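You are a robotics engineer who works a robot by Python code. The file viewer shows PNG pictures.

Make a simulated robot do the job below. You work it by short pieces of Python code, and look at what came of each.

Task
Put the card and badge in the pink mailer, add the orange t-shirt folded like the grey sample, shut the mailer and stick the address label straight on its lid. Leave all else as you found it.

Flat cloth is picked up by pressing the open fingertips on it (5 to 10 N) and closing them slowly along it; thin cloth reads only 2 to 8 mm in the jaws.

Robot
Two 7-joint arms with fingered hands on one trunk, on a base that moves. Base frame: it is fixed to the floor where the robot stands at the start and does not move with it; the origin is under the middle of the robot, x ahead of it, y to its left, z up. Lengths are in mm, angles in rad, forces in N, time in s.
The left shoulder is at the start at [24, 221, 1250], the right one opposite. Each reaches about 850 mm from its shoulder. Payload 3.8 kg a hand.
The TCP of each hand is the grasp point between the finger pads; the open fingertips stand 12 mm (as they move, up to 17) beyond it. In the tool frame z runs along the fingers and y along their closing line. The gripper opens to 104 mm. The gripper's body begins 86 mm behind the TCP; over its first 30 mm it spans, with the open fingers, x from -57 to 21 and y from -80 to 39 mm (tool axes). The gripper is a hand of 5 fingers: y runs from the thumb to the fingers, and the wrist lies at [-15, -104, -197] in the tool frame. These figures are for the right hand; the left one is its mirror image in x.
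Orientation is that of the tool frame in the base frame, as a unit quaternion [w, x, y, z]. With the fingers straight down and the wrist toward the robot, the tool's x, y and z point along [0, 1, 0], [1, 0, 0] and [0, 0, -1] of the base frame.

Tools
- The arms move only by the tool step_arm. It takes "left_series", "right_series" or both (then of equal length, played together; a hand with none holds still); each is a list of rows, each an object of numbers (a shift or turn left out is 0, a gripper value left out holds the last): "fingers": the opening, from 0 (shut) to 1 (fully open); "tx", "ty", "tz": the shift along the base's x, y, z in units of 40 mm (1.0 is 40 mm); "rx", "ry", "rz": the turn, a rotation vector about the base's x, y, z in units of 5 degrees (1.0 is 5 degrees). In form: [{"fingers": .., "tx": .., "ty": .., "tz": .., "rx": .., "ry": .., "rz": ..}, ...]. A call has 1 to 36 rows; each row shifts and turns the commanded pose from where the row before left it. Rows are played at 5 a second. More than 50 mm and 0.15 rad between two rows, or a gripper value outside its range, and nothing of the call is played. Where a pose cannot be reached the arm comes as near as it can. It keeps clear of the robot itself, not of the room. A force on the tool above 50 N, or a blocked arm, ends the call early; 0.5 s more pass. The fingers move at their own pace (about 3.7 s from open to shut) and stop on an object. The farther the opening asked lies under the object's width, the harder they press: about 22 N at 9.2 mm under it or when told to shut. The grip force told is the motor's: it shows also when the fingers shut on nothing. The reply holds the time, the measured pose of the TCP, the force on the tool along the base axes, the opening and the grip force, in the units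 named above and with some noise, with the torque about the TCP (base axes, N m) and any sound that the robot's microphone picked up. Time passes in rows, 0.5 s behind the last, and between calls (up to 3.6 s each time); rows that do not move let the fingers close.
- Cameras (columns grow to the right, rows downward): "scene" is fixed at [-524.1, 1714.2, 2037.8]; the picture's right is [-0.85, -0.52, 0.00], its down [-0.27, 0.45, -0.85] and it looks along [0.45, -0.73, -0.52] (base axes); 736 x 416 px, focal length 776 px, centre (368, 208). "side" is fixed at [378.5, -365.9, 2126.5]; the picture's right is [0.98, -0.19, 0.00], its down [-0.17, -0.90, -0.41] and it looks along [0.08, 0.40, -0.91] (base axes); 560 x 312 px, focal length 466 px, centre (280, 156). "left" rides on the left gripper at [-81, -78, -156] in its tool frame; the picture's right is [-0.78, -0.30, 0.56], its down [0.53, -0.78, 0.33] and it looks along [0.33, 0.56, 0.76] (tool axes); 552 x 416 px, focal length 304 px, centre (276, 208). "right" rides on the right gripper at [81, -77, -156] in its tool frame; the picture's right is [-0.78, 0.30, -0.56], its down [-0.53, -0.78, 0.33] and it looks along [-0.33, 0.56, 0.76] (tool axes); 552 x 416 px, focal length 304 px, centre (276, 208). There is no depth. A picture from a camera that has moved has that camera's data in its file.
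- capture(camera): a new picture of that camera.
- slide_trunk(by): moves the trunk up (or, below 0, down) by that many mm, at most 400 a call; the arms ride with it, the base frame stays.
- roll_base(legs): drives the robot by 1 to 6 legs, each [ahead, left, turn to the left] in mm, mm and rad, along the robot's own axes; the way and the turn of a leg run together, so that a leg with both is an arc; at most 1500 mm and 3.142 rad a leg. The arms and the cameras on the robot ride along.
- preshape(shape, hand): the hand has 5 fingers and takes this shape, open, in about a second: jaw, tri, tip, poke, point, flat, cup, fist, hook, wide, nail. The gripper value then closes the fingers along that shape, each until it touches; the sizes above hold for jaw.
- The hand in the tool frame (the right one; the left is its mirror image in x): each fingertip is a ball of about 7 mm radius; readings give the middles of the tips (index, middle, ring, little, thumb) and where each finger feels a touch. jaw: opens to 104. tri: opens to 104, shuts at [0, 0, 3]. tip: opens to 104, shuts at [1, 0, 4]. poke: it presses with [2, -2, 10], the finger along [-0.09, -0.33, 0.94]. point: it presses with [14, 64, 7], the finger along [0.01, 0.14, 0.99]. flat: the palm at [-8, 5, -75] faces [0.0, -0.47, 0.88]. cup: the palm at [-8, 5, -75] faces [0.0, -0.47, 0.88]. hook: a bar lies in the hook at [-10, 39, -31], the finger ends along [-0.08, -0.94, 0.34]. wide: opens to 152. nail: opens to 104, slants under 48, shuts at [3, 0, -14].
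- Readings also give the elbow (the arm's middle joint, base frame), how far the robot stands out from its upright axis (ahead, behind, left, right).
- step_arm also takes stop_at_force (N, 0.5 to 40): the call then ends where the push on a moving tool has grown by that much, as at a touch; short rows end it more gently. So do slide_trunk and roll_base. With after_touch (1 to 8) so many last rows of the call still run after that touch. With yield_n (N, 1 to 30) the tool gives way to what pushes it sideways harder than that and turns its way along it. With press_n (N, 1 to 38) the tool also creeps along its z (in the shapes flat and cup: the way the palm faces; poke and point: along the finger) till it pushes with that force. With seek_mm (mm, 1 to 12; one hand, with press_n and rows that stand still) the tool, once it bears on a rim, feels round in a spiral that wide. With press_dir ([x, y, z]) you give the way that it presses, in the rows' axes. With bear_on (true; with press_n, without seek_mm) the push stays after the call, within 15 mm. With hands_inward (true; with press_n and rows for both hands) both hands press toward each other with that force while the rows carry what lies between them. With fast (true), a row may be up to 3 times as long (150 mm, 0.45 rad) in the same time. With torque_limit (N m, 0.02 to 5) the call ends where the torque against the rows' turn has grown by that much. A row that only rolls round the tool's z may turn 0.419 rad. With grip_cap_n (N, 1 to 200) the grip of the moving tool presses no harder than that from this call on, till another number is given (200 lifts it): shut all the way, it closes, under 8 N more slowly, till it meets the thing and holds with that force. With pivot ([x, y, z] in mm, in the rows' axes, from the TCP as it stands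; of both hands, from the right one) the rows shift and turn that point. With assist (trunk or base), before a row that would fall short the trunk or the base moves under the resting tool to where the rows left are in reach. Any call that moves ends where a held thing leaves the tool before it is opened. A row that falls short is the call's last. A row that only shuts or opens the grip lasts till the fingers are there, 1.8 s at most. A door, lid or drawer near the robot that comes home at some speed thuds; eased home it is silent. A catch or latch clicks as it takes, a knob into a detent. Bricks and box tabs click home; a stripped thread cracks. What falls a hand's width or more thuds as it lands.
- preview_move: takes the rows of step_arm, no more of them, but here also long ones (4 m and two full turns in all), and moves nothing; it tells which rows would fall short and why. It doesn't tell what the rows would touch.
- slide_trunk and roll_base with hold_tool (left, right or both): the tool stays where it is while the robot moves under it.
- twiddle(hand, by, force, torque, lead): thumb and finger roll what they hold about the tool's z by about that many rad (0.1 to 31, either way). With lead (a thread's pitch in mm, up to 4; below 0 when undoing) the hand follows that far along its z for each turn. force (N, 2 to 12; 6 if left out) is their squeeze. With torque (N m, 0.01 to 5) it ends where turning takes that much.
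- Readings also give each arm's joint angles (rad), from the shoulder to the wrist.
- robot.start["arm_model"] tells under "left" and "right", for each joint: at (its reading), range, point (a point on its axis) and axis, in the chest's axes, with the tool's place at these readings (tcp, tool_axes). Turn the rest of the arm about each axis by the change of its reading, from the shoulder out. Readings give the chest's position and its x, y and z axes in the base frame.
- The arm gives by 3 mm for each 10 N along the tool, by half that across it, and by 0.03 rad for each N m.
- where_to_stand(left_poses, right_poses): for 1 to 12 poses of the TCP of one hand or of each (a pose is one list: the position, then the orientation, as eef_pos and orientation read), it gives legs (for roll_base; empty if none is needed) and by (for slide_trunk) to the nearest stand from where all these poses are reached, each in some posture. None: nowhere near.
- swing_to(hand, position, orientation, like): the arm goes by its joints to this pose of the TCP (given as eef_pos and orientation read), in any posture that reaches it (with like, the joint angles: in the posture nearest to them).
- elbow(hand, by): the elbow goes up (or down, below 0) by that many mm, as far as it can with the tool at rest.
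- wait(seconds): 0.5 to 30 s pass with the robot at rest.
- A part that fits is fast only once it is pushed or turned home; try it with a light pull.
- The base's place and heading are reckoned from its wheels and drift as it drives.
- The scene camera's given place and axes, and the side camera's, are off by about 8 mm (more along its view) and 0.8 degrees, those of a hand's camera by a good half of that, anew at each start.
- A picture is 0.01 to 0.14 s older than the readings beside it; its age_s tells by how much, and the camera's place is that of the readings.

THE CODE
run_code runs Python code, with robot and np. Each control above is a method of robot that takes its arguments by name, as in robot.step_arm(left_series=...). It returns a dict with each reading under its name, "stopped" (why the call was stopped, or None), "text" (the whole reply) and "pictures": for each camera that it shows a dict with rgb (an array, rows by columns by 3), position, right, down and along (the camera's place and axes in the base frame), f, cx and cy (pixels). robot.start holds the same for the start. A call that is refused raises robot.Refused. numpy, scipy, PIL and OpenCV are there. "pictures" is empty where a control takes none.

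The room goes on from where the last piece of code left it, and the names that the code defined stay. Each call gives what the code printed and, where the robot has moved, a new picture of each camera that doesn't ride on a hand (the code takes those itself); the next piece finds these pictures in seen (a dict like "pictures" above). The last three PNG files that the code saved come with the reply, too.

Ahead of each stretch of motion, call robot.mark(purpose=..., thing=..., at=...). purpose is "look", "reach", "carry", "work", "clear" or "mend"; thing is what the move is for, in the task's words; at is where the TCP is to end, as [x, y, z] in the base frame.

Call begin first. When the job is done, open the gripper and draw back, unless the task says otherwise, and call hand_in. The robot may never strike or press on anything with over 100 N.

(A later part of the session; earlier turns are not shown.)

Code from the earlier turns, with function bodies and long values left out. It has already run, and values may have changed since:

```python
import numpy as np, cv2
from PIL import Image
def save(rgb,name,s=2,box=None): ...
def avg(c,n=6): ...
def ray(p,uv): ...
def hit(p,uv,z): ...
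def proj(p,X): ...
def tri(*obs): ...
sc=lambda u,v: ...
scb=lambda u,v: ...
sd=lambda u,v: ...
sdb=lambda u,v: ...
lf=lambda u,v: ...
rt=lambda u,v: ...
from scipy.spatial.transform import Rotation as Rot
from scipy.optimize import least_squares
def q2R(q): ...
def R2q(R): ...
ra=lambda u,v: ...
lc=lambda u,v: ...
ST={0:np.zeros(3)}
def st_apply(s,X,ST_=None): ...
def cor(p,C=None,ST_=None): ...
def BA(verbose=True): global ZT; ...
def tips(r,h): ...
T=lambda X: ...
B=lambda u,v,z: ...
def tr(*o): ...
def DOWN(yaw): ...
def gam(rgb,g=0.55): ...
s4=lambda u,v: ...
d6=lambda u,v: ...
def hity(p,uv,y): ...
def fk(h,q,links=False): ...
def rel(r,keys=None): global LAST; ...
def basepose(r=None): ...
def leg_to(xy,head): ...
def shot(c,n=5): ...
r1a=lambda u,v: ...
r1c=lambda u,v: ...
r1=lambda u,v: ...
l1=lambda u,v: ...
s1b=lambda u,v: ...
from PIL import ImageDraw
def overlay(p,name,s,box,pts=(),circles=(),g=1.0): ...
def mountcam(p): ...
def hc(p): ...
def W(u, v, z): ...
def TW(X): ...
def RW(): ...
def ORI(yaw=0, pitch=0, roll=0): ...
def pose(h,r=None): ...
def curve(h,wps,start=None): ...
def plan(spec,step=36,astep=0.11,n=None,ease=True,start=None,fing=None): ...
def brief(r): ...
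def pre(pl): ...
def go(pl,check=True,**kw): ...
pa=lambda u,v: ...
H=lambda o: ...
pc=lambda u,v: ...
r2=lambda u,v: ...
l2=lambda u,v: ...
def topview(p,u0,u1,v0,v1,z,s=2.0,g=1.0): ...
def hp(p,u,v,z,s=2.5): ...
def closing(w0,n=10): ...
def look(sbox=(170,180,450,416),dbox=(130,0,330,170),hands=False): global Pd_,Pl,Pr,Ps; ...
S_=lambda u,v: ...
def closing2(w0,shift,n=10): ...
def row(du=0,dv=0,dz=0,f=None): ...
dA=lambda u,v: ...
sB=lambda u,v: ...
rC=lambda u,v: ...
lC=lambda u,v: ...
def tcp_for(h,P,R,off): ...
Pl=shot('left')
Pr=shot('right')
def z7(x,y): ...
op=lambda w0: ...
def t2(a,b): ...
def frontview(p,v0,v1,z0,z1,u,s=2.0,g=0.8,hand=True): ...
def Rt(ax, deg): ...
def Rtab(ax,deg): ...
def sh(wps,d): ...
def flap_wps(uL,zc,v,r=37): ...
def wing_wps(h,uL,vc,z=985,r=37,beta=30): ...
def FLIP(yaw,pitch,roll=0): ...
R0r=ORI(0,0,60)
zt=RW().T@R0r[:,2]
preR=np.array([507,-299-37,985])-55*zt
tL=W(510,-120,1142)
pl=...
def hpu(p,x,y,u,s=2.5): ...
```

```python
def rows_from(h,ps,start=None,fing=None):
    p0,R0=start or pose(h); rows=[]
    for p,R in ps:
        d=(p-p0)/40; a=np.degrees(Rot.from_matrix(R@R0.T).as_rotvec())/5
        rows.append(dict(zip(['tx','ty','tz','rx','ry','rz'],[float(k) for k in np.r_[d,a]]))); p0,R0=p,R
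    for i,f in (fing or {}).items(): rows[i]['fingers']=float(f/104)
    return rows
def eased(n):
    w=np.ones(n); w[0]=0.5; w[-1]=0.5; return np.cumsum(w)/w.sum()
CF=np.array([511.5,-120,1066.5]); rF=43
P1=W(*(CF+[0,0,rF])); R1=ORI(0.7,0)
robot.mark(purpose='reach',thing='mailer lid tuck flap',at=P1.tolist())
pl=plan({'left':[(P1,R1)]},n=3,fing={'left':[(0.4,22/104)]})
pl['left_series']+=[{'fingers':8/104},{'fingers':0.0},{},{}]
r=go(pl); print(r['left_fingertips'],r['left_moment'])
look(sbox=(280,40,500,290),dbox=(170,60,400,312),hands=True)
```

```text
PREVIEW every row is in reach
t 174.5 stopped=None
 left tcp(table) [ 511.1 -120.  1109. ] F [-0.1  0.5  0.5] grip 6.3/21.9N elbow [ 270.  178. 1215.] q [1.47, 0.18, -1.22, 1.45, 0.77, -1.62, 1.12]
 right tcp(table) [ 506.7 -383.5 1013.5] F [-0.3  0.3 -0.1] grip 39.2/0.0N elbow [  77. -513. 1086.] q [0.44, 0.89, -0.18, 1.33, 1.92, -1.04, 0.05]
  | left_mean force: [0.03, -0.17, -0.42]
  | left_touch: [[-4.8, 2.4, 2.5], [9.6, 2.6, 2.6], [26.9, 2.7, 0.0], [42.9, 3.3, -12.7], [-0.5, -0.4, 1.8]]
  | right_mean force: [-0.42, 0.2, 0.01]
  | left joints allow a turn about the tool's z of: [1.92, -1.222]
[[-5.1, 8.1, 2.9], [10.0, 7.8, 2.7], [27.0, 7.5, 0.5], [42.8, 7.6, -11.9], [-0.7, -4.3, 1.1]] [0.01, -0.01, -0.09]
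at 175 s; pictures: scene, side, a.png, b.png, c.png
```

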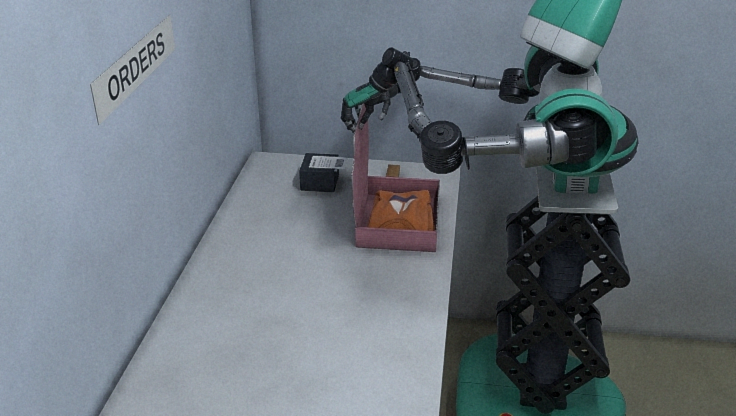

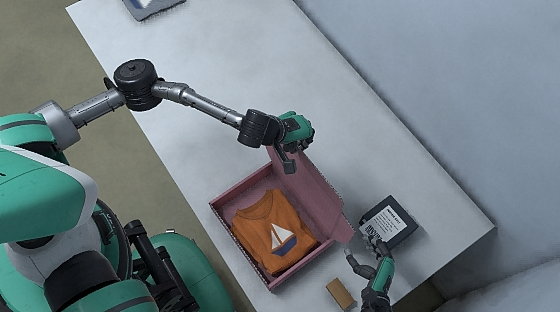

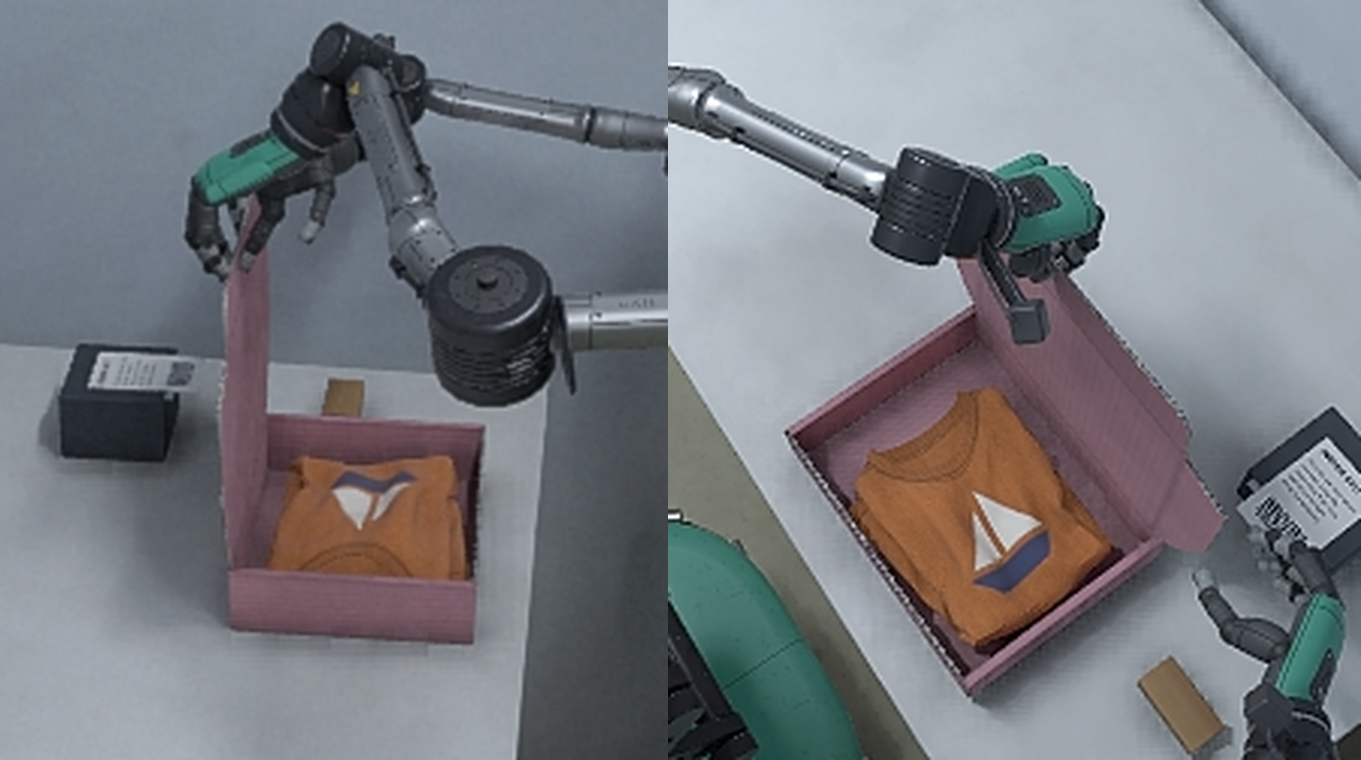

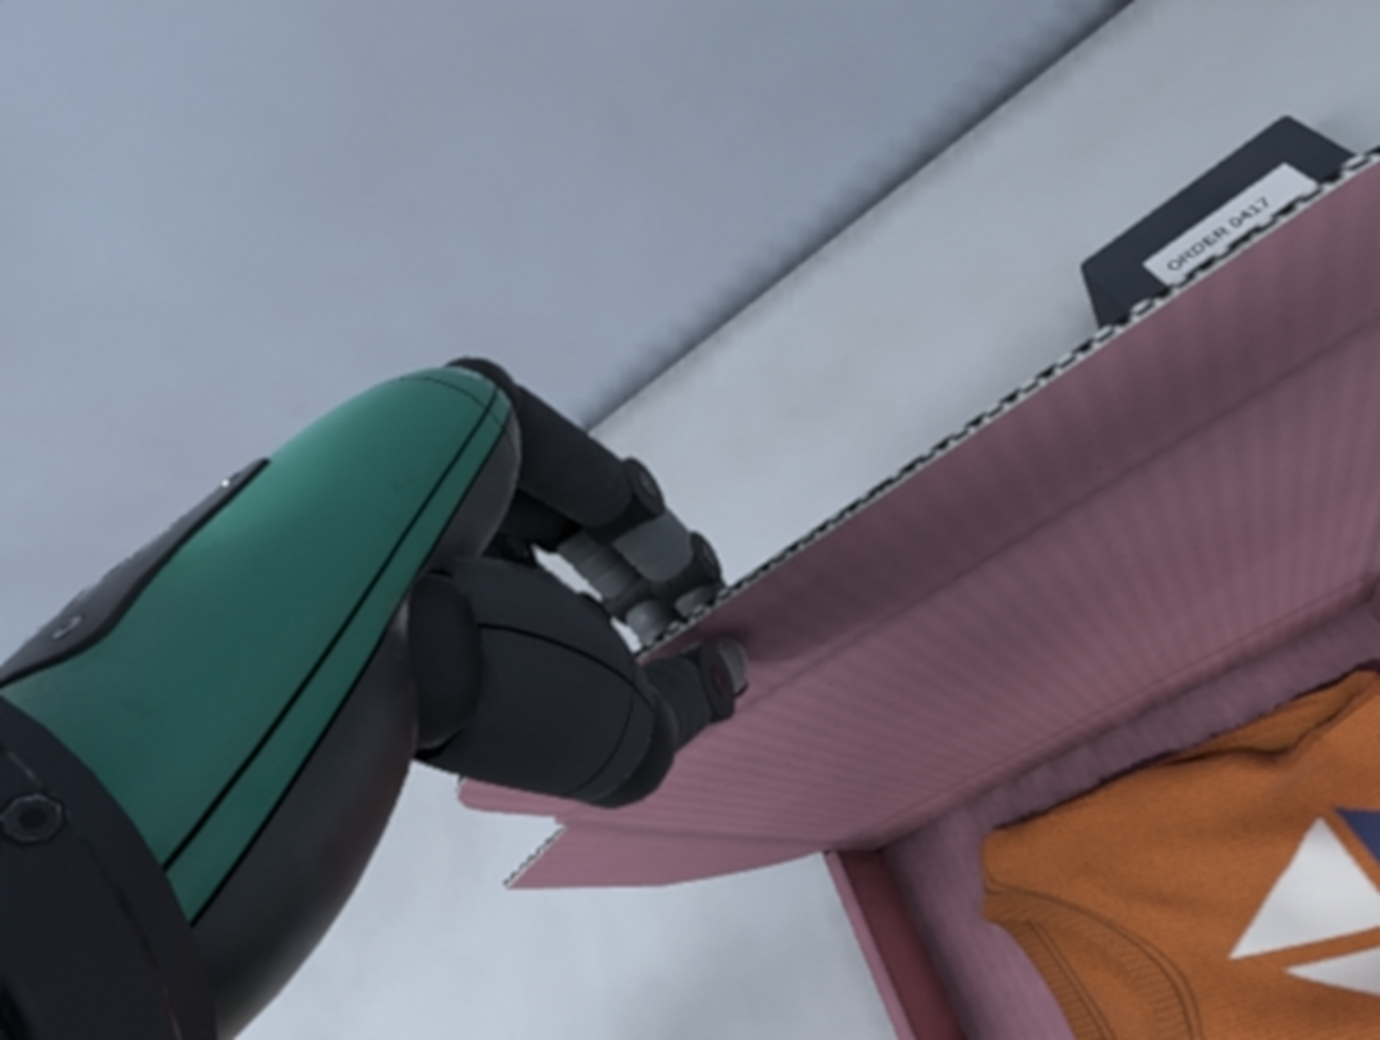

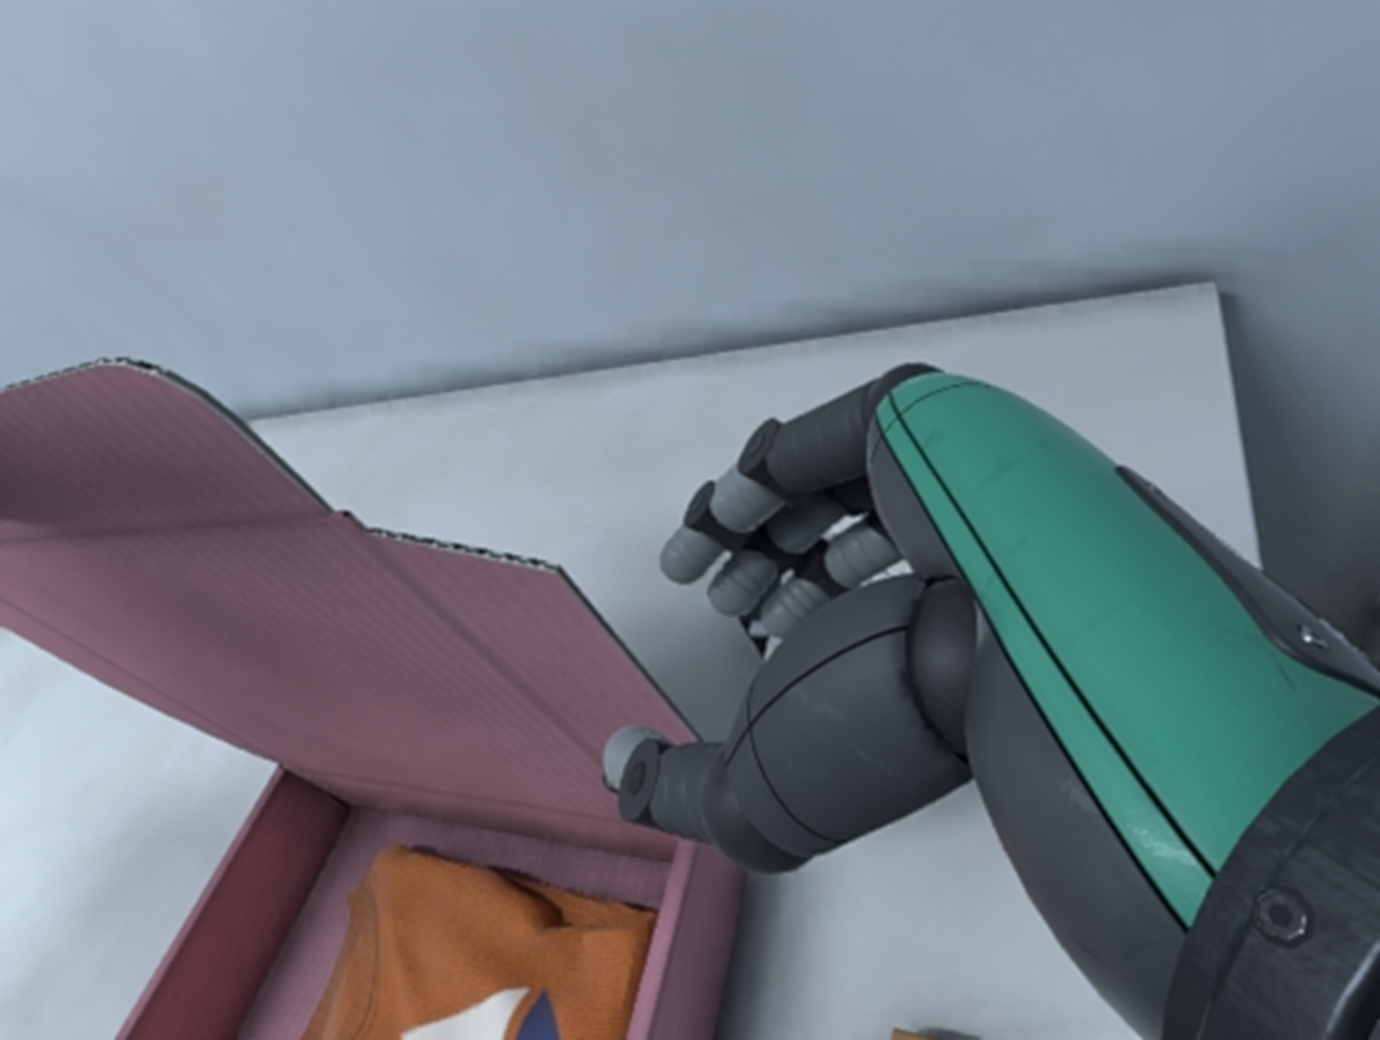

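```python
CF=np.array([512,-120,1066.5]); axF=Rtab([0,0,1],2.0)@[0,1,0]
p0,R0=pose('left'); d0=TW(p0)-CF
ps=[(W(*(CF+Rtab(axF,-62*f)@d0)),Rt(axF,-66*f)@R0) for f in eased(10)]
robot.mark(purpose='work',thing='mailer lid tuck flap',at=ps[-1][0].tolist())
r=go({'left_series':rows_from('left',ps)+[{}]}); print(r['left_fingertips'],RW().T@np.array(r['left_moment']))
look(sbox=(280,40,500,290),dbox=(170,60,400,312),hands=True)
```

```text
PREVIEW every row is in reach
t 177.3 stopped=None
 left tcp(table) [ 470.4 -121.8 1092.2] F [-2.  -0.  12.4] grip 7.0/21.9N elbow [ 257.  205. 1169.] q [1.37, 0.27, -1.86, 1.87, -0.55, -1.75, 1.78]
 right tcp(table) [ 505.4 -383.  1014. ] F [-0.5  0.   0.4] grip 39.2/0.0N elbow [  77. -513. 1086.] q [0.44, 0.89, -0.18, 1.33, 1.92, -1.04, 0.05]
  | left_touch: [[-7.7, 7.4, 2.2], [10.3, 5.3, 1.0], [27.1, 4.6, -1.8], [42.0, 8.3, -14.3], [-1.5, 3.4, 1.3]]
  | left joints allow a turn about the tool's z of: [2.269, -1.571]
[[-6.6, 9.6, 4.1], [9.8, 9.6, 2.5], [26.8, 8.0, 1.2], [42.2, 13.5, -11.6], [-1.3, -0.7, -0.2]] [ 0.2 -0.   0. ]
at 177 s; pictures: scene, side, a.png, b.png, c.png
```

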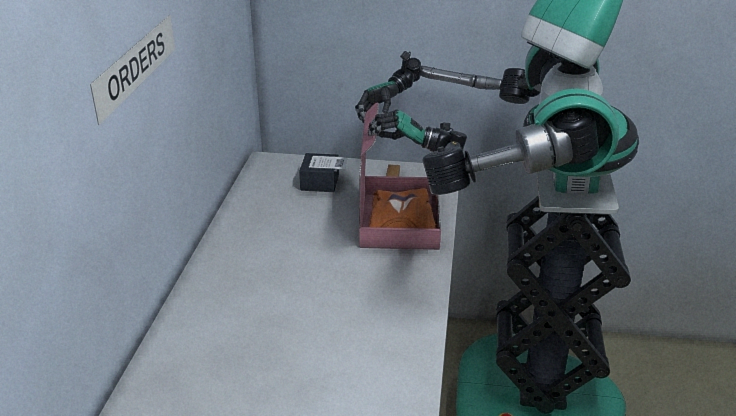

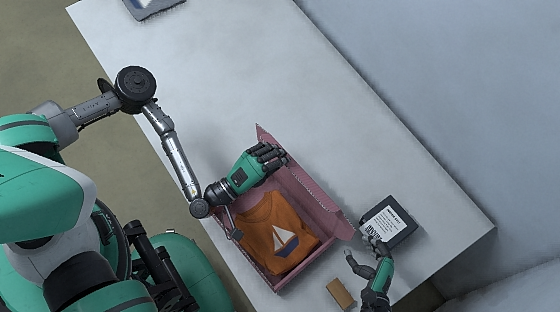

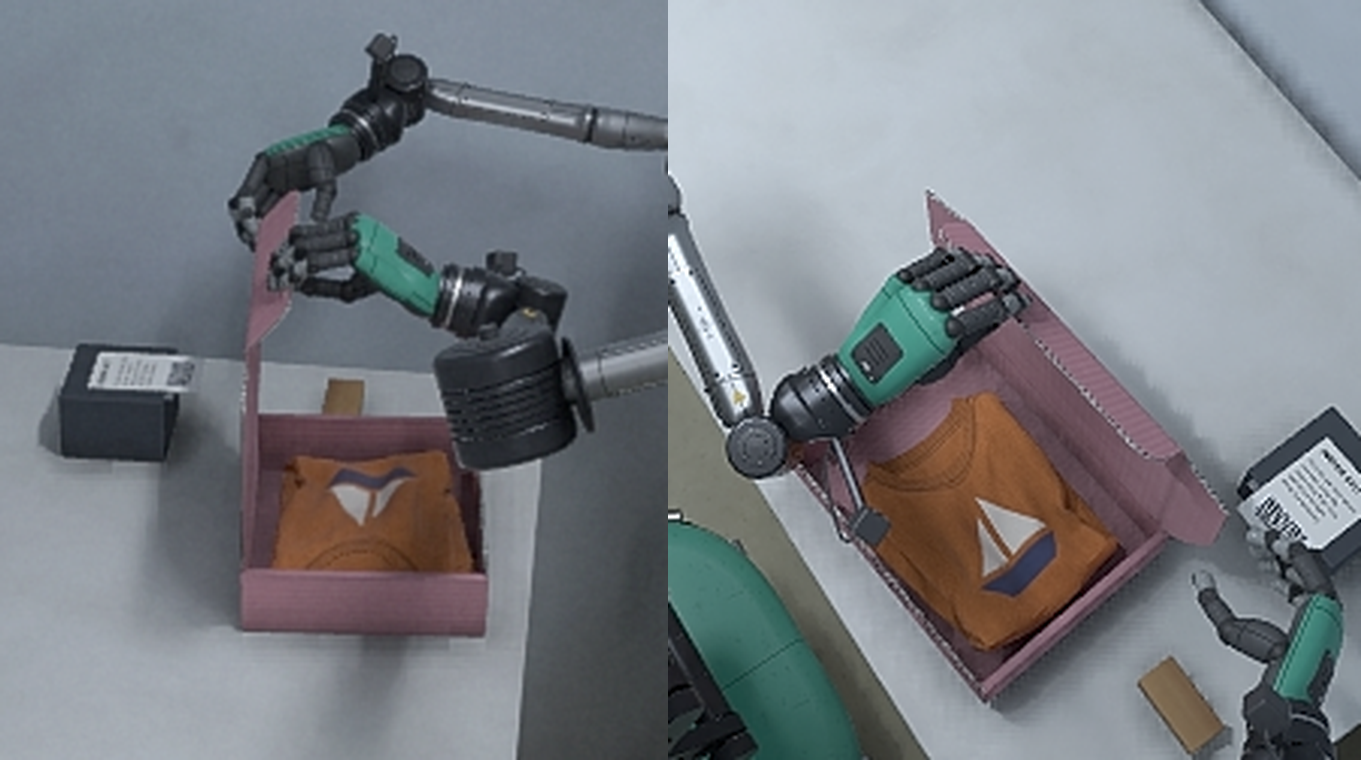

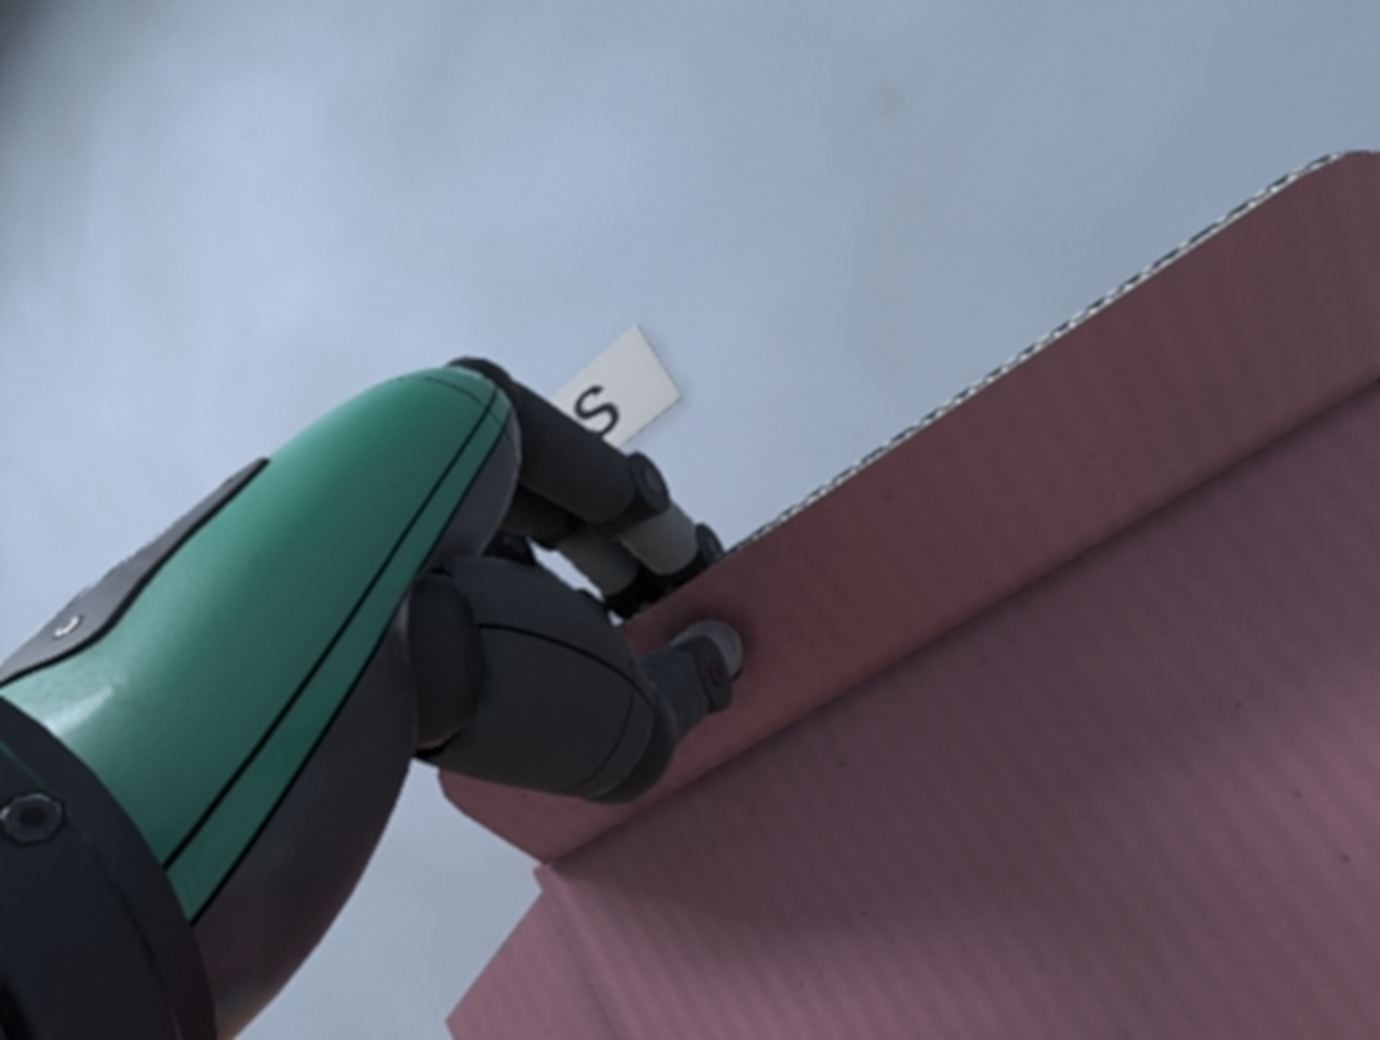

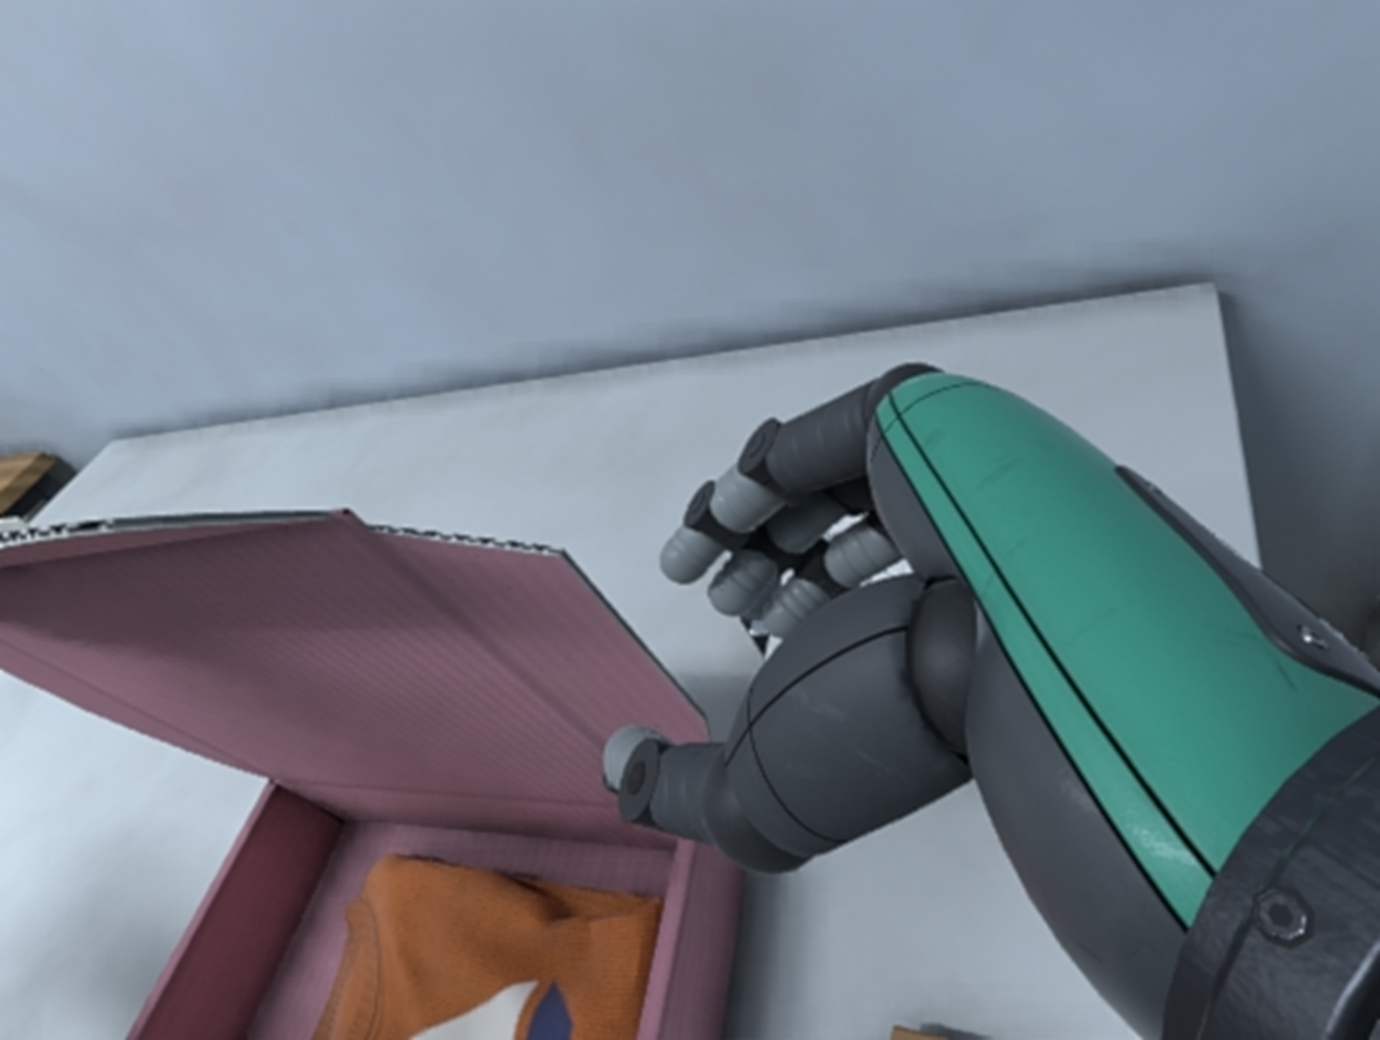

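```python
G=dict(zh=844.5,D=223.5,Wd=150.5,L=218.5,hw=137.5,fl=56,fw=134.5,ww=55)
def mailer(q):
    u,v,ya,th,ph,wl,wr=q; Rz=Rtab([0,0,1],ya); O=np.array([u,v,0.]); P={}
    X=lambda a:O+Rz@np.array(a,float)
    for s,n in((1,'L'),(-1,'R')):
        P['N'+n+'t']=X([-G['D'],s*G['Wd'],G['zh']]); P['N'+n+'b']=X([-G['D'],s*G['Wd'],779.4]); P['F'+n+'t']=X([0,s*G['Wd'],G['zh']]); P['F'+n+'b']=X([1,s*G['Wd'],779.4])
        P['F'+n+'f']=X([-1,s*(G['Wd']-10.5),782]); P['N'+n+'i']=X([-G['D']+3,s*(G['Wd']-10.5),G['zh']]); P['F'+n+'i']=X([-1,s*(G['Wd']-10.5),G['zh']])
        t=np.radians(th); e=np.array([-np.cos(t),0,np.sin(t)]); nI=np.array([-np.sin(t),0,-np.cos(t)]); y=np.array([0,s,0.]); H0=np.array([0,0,G['zh']])
        P['h'+n]=X(H0+G['hw']*y); P['c'+n]=X(H0+G['hw']*y+G['L']*e)
        a=np.radians(ph); f=e*np.cos(a)+nI*np.sin(a)
        P['f'+n+'0']=X(H0+G['fw']*y+G['L']*e); P['f'+n+'1']=X(H0+G['fw']*y+G['L']*e+(G['fl']-18)*f); P['f'+n+'2']=X(H0+(G['fw']-5.3)*y+G['L']*e+(G['fl']-5.3)*f); P['f'+n+'3']=X(H0+(G['fw']-18)*y+G['L']*e+G['fl']*f)
        a=np.radians(wl if s>0 else wr); w=y*np.cos(a)+nI*np.sin(a)
        for i,(ss,wd) in enumerate([(211.5,2),(191.5,55),(93,55),(55,43),(30,33),(10,21),(2,9)]): P['w%s%d'%(n,i)]=X(H0+G['hw']*y+ss*e+wd*w)
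    return P
EDG=[['NLt','NRt','FRt','FLt','NLt','NLb','NRb','NRt'],['NRb','FRb','FRt'],['NLb','FLb','FLt'],['hL','cL','cR','hR'],['fL0','fL1','fL2','fL3','fR3','fR2','fR1','fR0'],['wL%d'%i for i in range(7)],['wR%d'%i for i in range(7)],['NLi','FLi','FLf','FRf','FRi','NRi']]
OFFH={'left':np.array([2.5,1,3.]),'right':np.array([0,0,0.])}
def pj(p,X):
    if p['cam'] in('left','right'): q=hc(p); Y=W(*(X+OFFH[p['cam']]))
    else: q=cor(p); Y=B(*X)
    return proj(q,Y),(Y-q['position'])@q['along']
def draw(p,q,s=2.5,box=None,g=0.8):
    P=mailer(q); im=Image.fromarray(gam(p['rgb'],g)); box=box or (0,0,im.width,im.height); im=im.crop(box); im=im.resize((int(im.width*s),int(im.height*s)),Image.LANCZOS); d=ImageDraw.Draw(im)
    for e in EDG:
        for a,b in zip(e[:-1],e[1:]):
            for t in np.linspace(0,1,max(2,int(np.linalg.norm(P[a]-P[b])/6))):
                uv,z=pj(p,P[a]*(1-t)+P[b]*t)
                if z>20: x,y=(uv[0]-box[0])*s,(uv[1]-box[1])*s; d.ellipse([x-1,y-1,x+1,y+1],fill='yellow')
    return im
def fitm(q0,obs,free,lines=()):
    q0=np.array(q0,float)
    def res(x):
        q=q0.copy(); q[free]=x; P=mailer(q); r=[]
        for p,n,uv,s in obs:
            a,z=pj(p,P[n]); r+=list((a-np.array(uv)/s)*z/p['f']/(1 if p['cam'] in('left','right') else 1.5))
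        for p,(n1,n2),uv,s in lines:
            a,z=pj(p,P[n1]*.7+P[n2]*.3); b,z2=pj(p,P[n1]*.3+P[n2]*.7); d=(b-a)/np.linalg.norm(b-a); w=np.array(uv)/s-a; r.append((d[0]*w[1]-d[1]*w[0])*(z+z2)/2/p['f'])
        return np.r_[r,(x-q0[free])*0.01]
    sol=least_squares(res,q0[free],loss='soft_l1',f_scale=2); q=q0.copy(); q[free]=sol.x; print('q',q.round(1),'res',np.round(sol.fun[:-len(free)],1)); return q
sc=lambda x,y:(280+x/3.04,40+y/3.04); sd=lambda x,y:(170+(x-668)/3.016,60+y/3.016)
obs=[(Pr,'cR',(343,513),2.5),(Pr,'wR1',(560,556),2.5),(Pr,'FLt',(270,778),2.5),(Pr,'FLf',(345,822),2.5),(Pl,'cL',(538,870),2.5),(Pl,'wL1',(447,1022),2.5),
     (Ps,'NLt',sc(487,574),1),(Ps,'NLb',sc(484,636),1),(Ps,'FLb',sc(241,629),1),(Ps,'FLt',sc(242,570),1),(Pd_,'NRt',sd(984,700),1),(Pd_,'wR1',sd(1226,513),1),(Pd_,'wL1',sd(930,192),1)]
lines=[(Pl,('fL3','fR3'),(800,510),2.5),(Pl,('fL3','fR3'),(1300,178),2.5),(Pl,('cL','cR'),(1370,385),2.5),(Pr,('fR0','fR1'),(150,520),2.5)]
Q=fitm([506,-161,5,90,45,0,0],obs,[0,1,2,3,4],lines)
draw(Pl,Q).save('b.png'); draw(Pr,Q).save('c.png'); draw(Pd_,Q,5,(190,100,380,312)).save('a.png')
```

```text
q [ 501.5 -162.4    5.4   89.6   39.2    0.     0. ] res [-1.1  0.2  0.   0.7 -0.9  0.3  2.7 -2.8 -0.5  0.4  0.4  0.   1.   2.3  0.7  0.3  1.2  0.8  1.   1.   0.8 -0.5  3.9  4.2  0.1 -0.4 -0.6 -1.2 -2.3 -1.2]
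at 177 s; pictures: b.png, c.png, a.png
```

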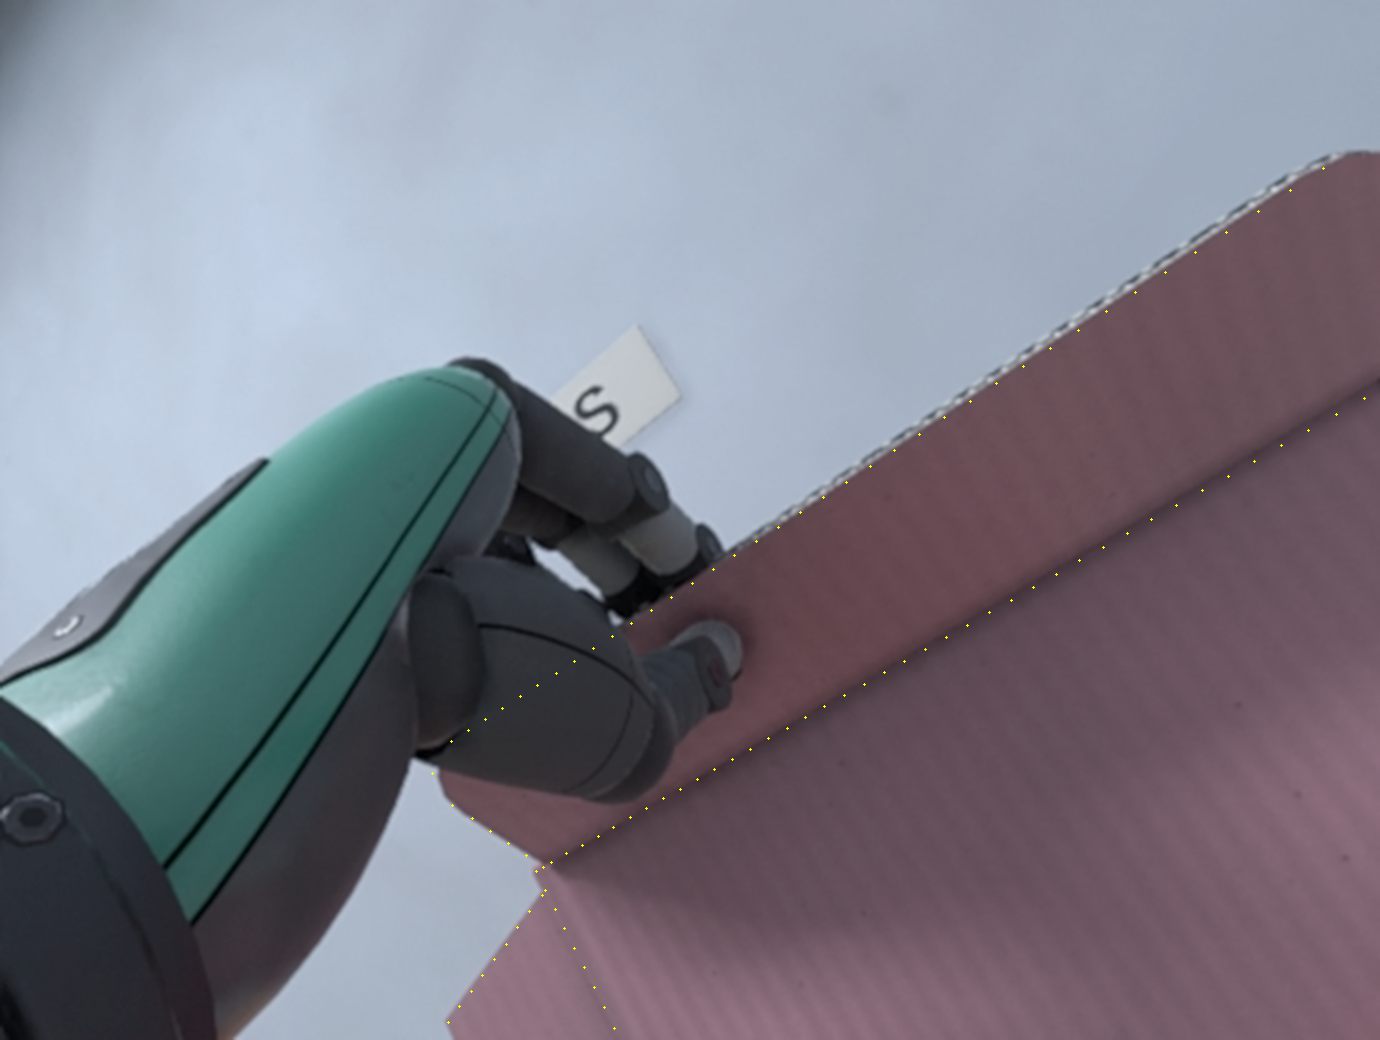

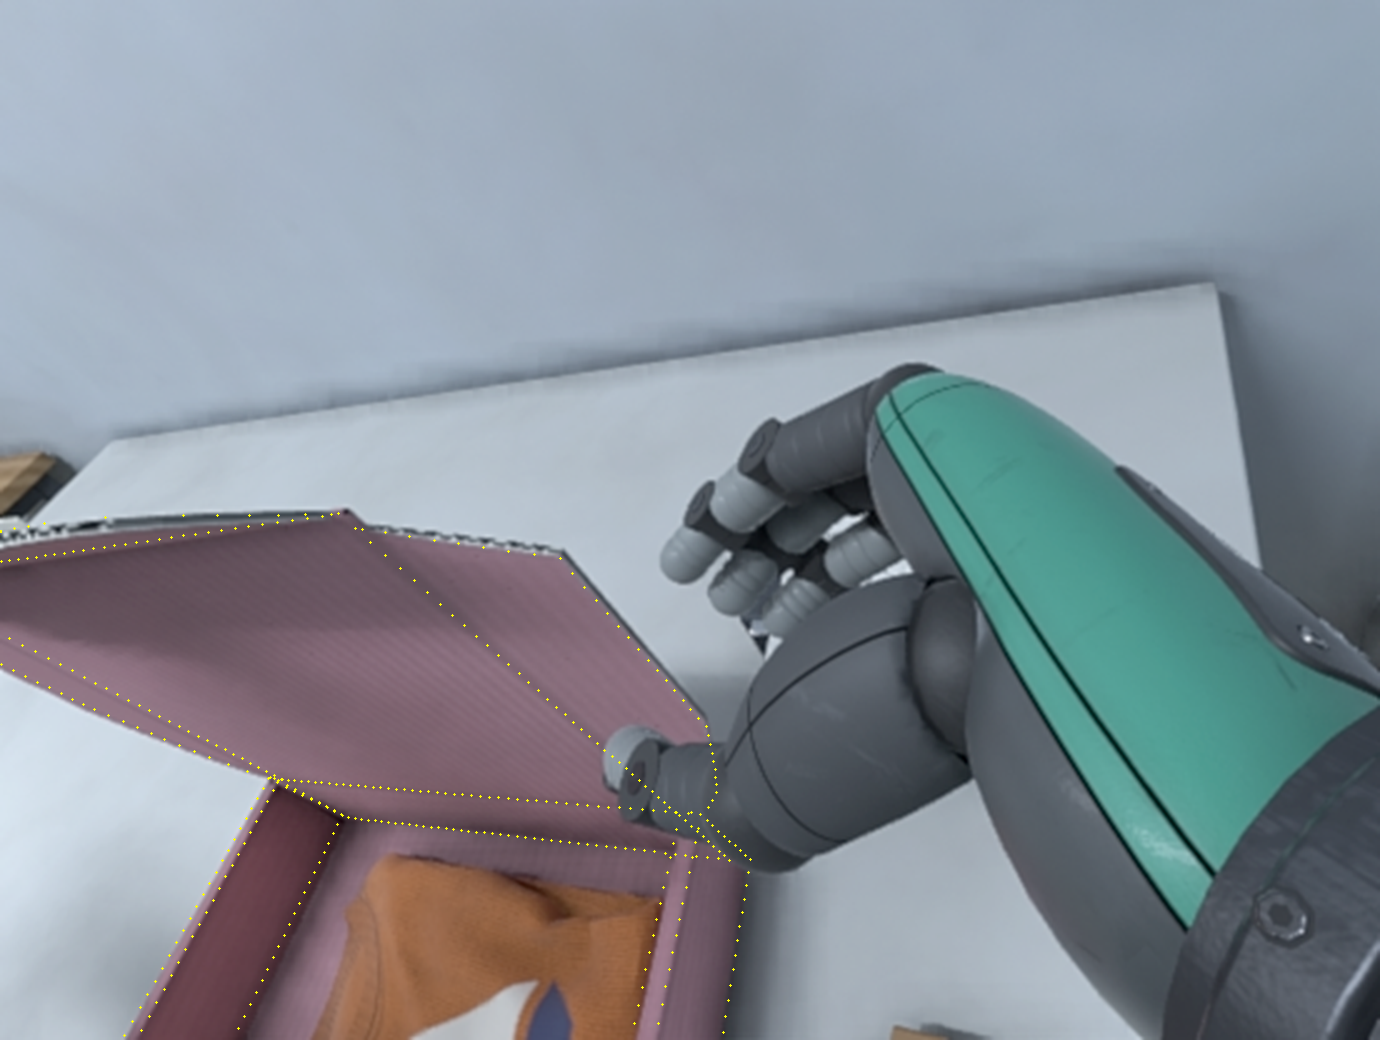

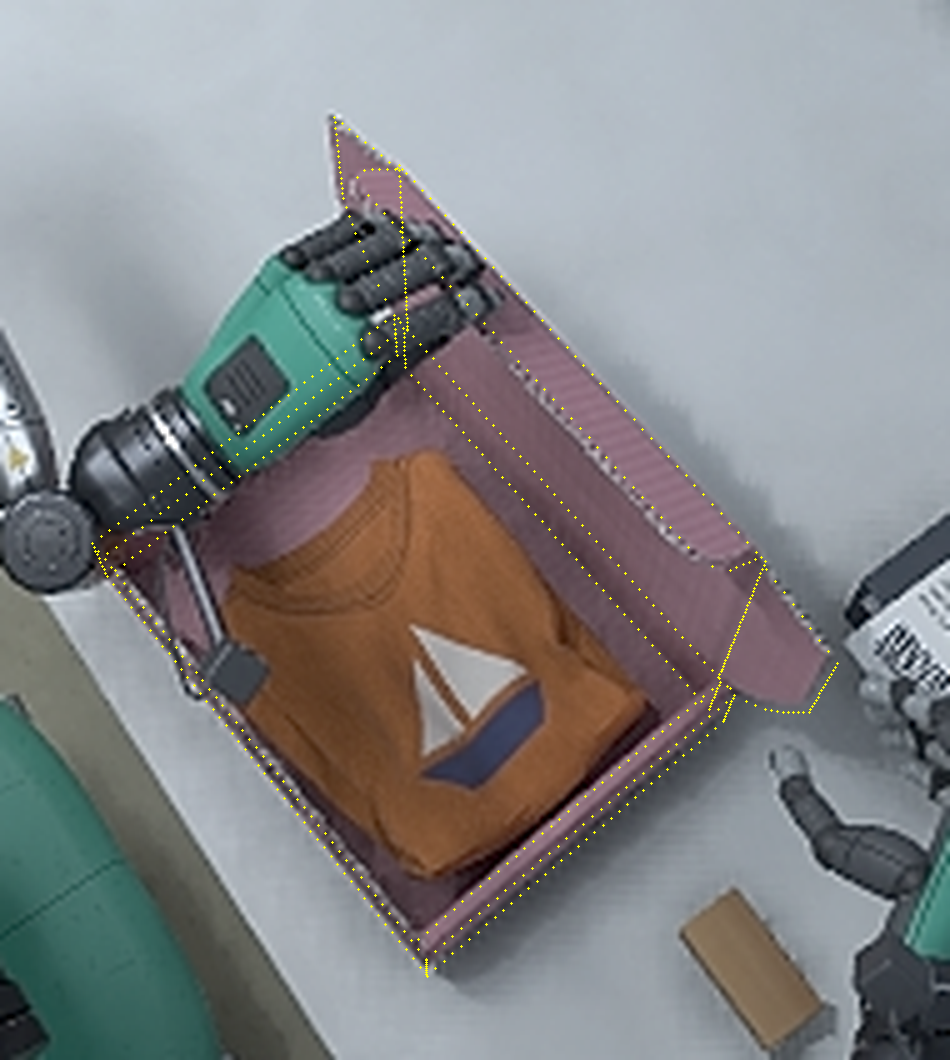

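```python
cmdL=ps[-1]
yaB=Q[2]; Rb=Rtab([0,0,1],yaB); axF=Rb@[0,1,0]
CF=np.array([499.6,-121.5,1066.0]); offP=np.array([0,1.5,2.5])
def arcpt(ph,r): return CF+Rtab(axF,-ph)@[0,0,r]
c0=TW(cmdL[0]+cmdL[1]@offP); dfl0=c0-arcpt(41,39.5); print(c0,dfl0)
Rend=ORI(yaB,80); rv=Rot.from_matrix(Rend@cmdL[1].T).as_rotvec()
ps=[]
for f in eased(8):
    R=Rot.from_rotvec(rv*f).as_matrix()@cmdL[1]; c=arcpt(41+(95-41)*f,39.5)+dfl0*(1-f)+np.array([0,0,-4])*f
    ps.append((W(*c)-R@offP,R))
robot.mark(purpose='work',thing='mailer lid tuck flap',at=ps[-1][0].tolist())
r=go({'left_series':rows_from('left',ps,start=cmdL)+[{}]}); print(r['left_fingertips'],(RW().T@np.array(r['left_moment'])).round(2).tolist(),TW(ps[-1][0]))
cmdL=ps[-1]
look(sbox=(280,40,500,290),dbox=(170,60,400,312),hands=True)
Q[4]=95; draw(Pl,Q).save('b.png'); draw(Pr,Q).save('c.png')
```

```text
[ 477.  -121.2 1086. ] [ 3.2  2.7 -9.8]
PREVIEW every row is in reach
t 179.3 stopped=None
 left tcp(table) [ 455.  -124.8 1062. ] F [-1.6  2.4  8.1] grip 6.6/22.1N elbow [ 232.  180. 1105.] q [1.13, 0.18, -1.87, 1.65, -0.97, -1.83, 1.79]
 right tcp(table) [ 505.8 -382.6 1013.5] F [-0.1  0.2  0.3] grip 39.2/0.1N elbow [  77. -512. 1087.] q [0.44, 0.89, -0.18, 1.32, 1.92, -1.04, 0.05]
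  | left_touch: [[-4.8, 5.2, 3.8], [11.2, 4.8, 3.9], [27.5, 4.9, 1.6], -, [-0.1, 2.7, -1.8]]
  | left joints allow a turn about the tool's z of: [4.712, -1.571]
[[-4.8, 11.0, 2.9], [11.4, 9.6, 2.4], [27.2, 10.3, 0.9], [41.9, 9.6, -11.9], [-0.2, -3.3, 0.2]] [0.11, -0.17, -0.04] [ 457.7 -125.5 1057.5]
at 179 s; pictures: scene, side, a.png, b.png, c.png
```

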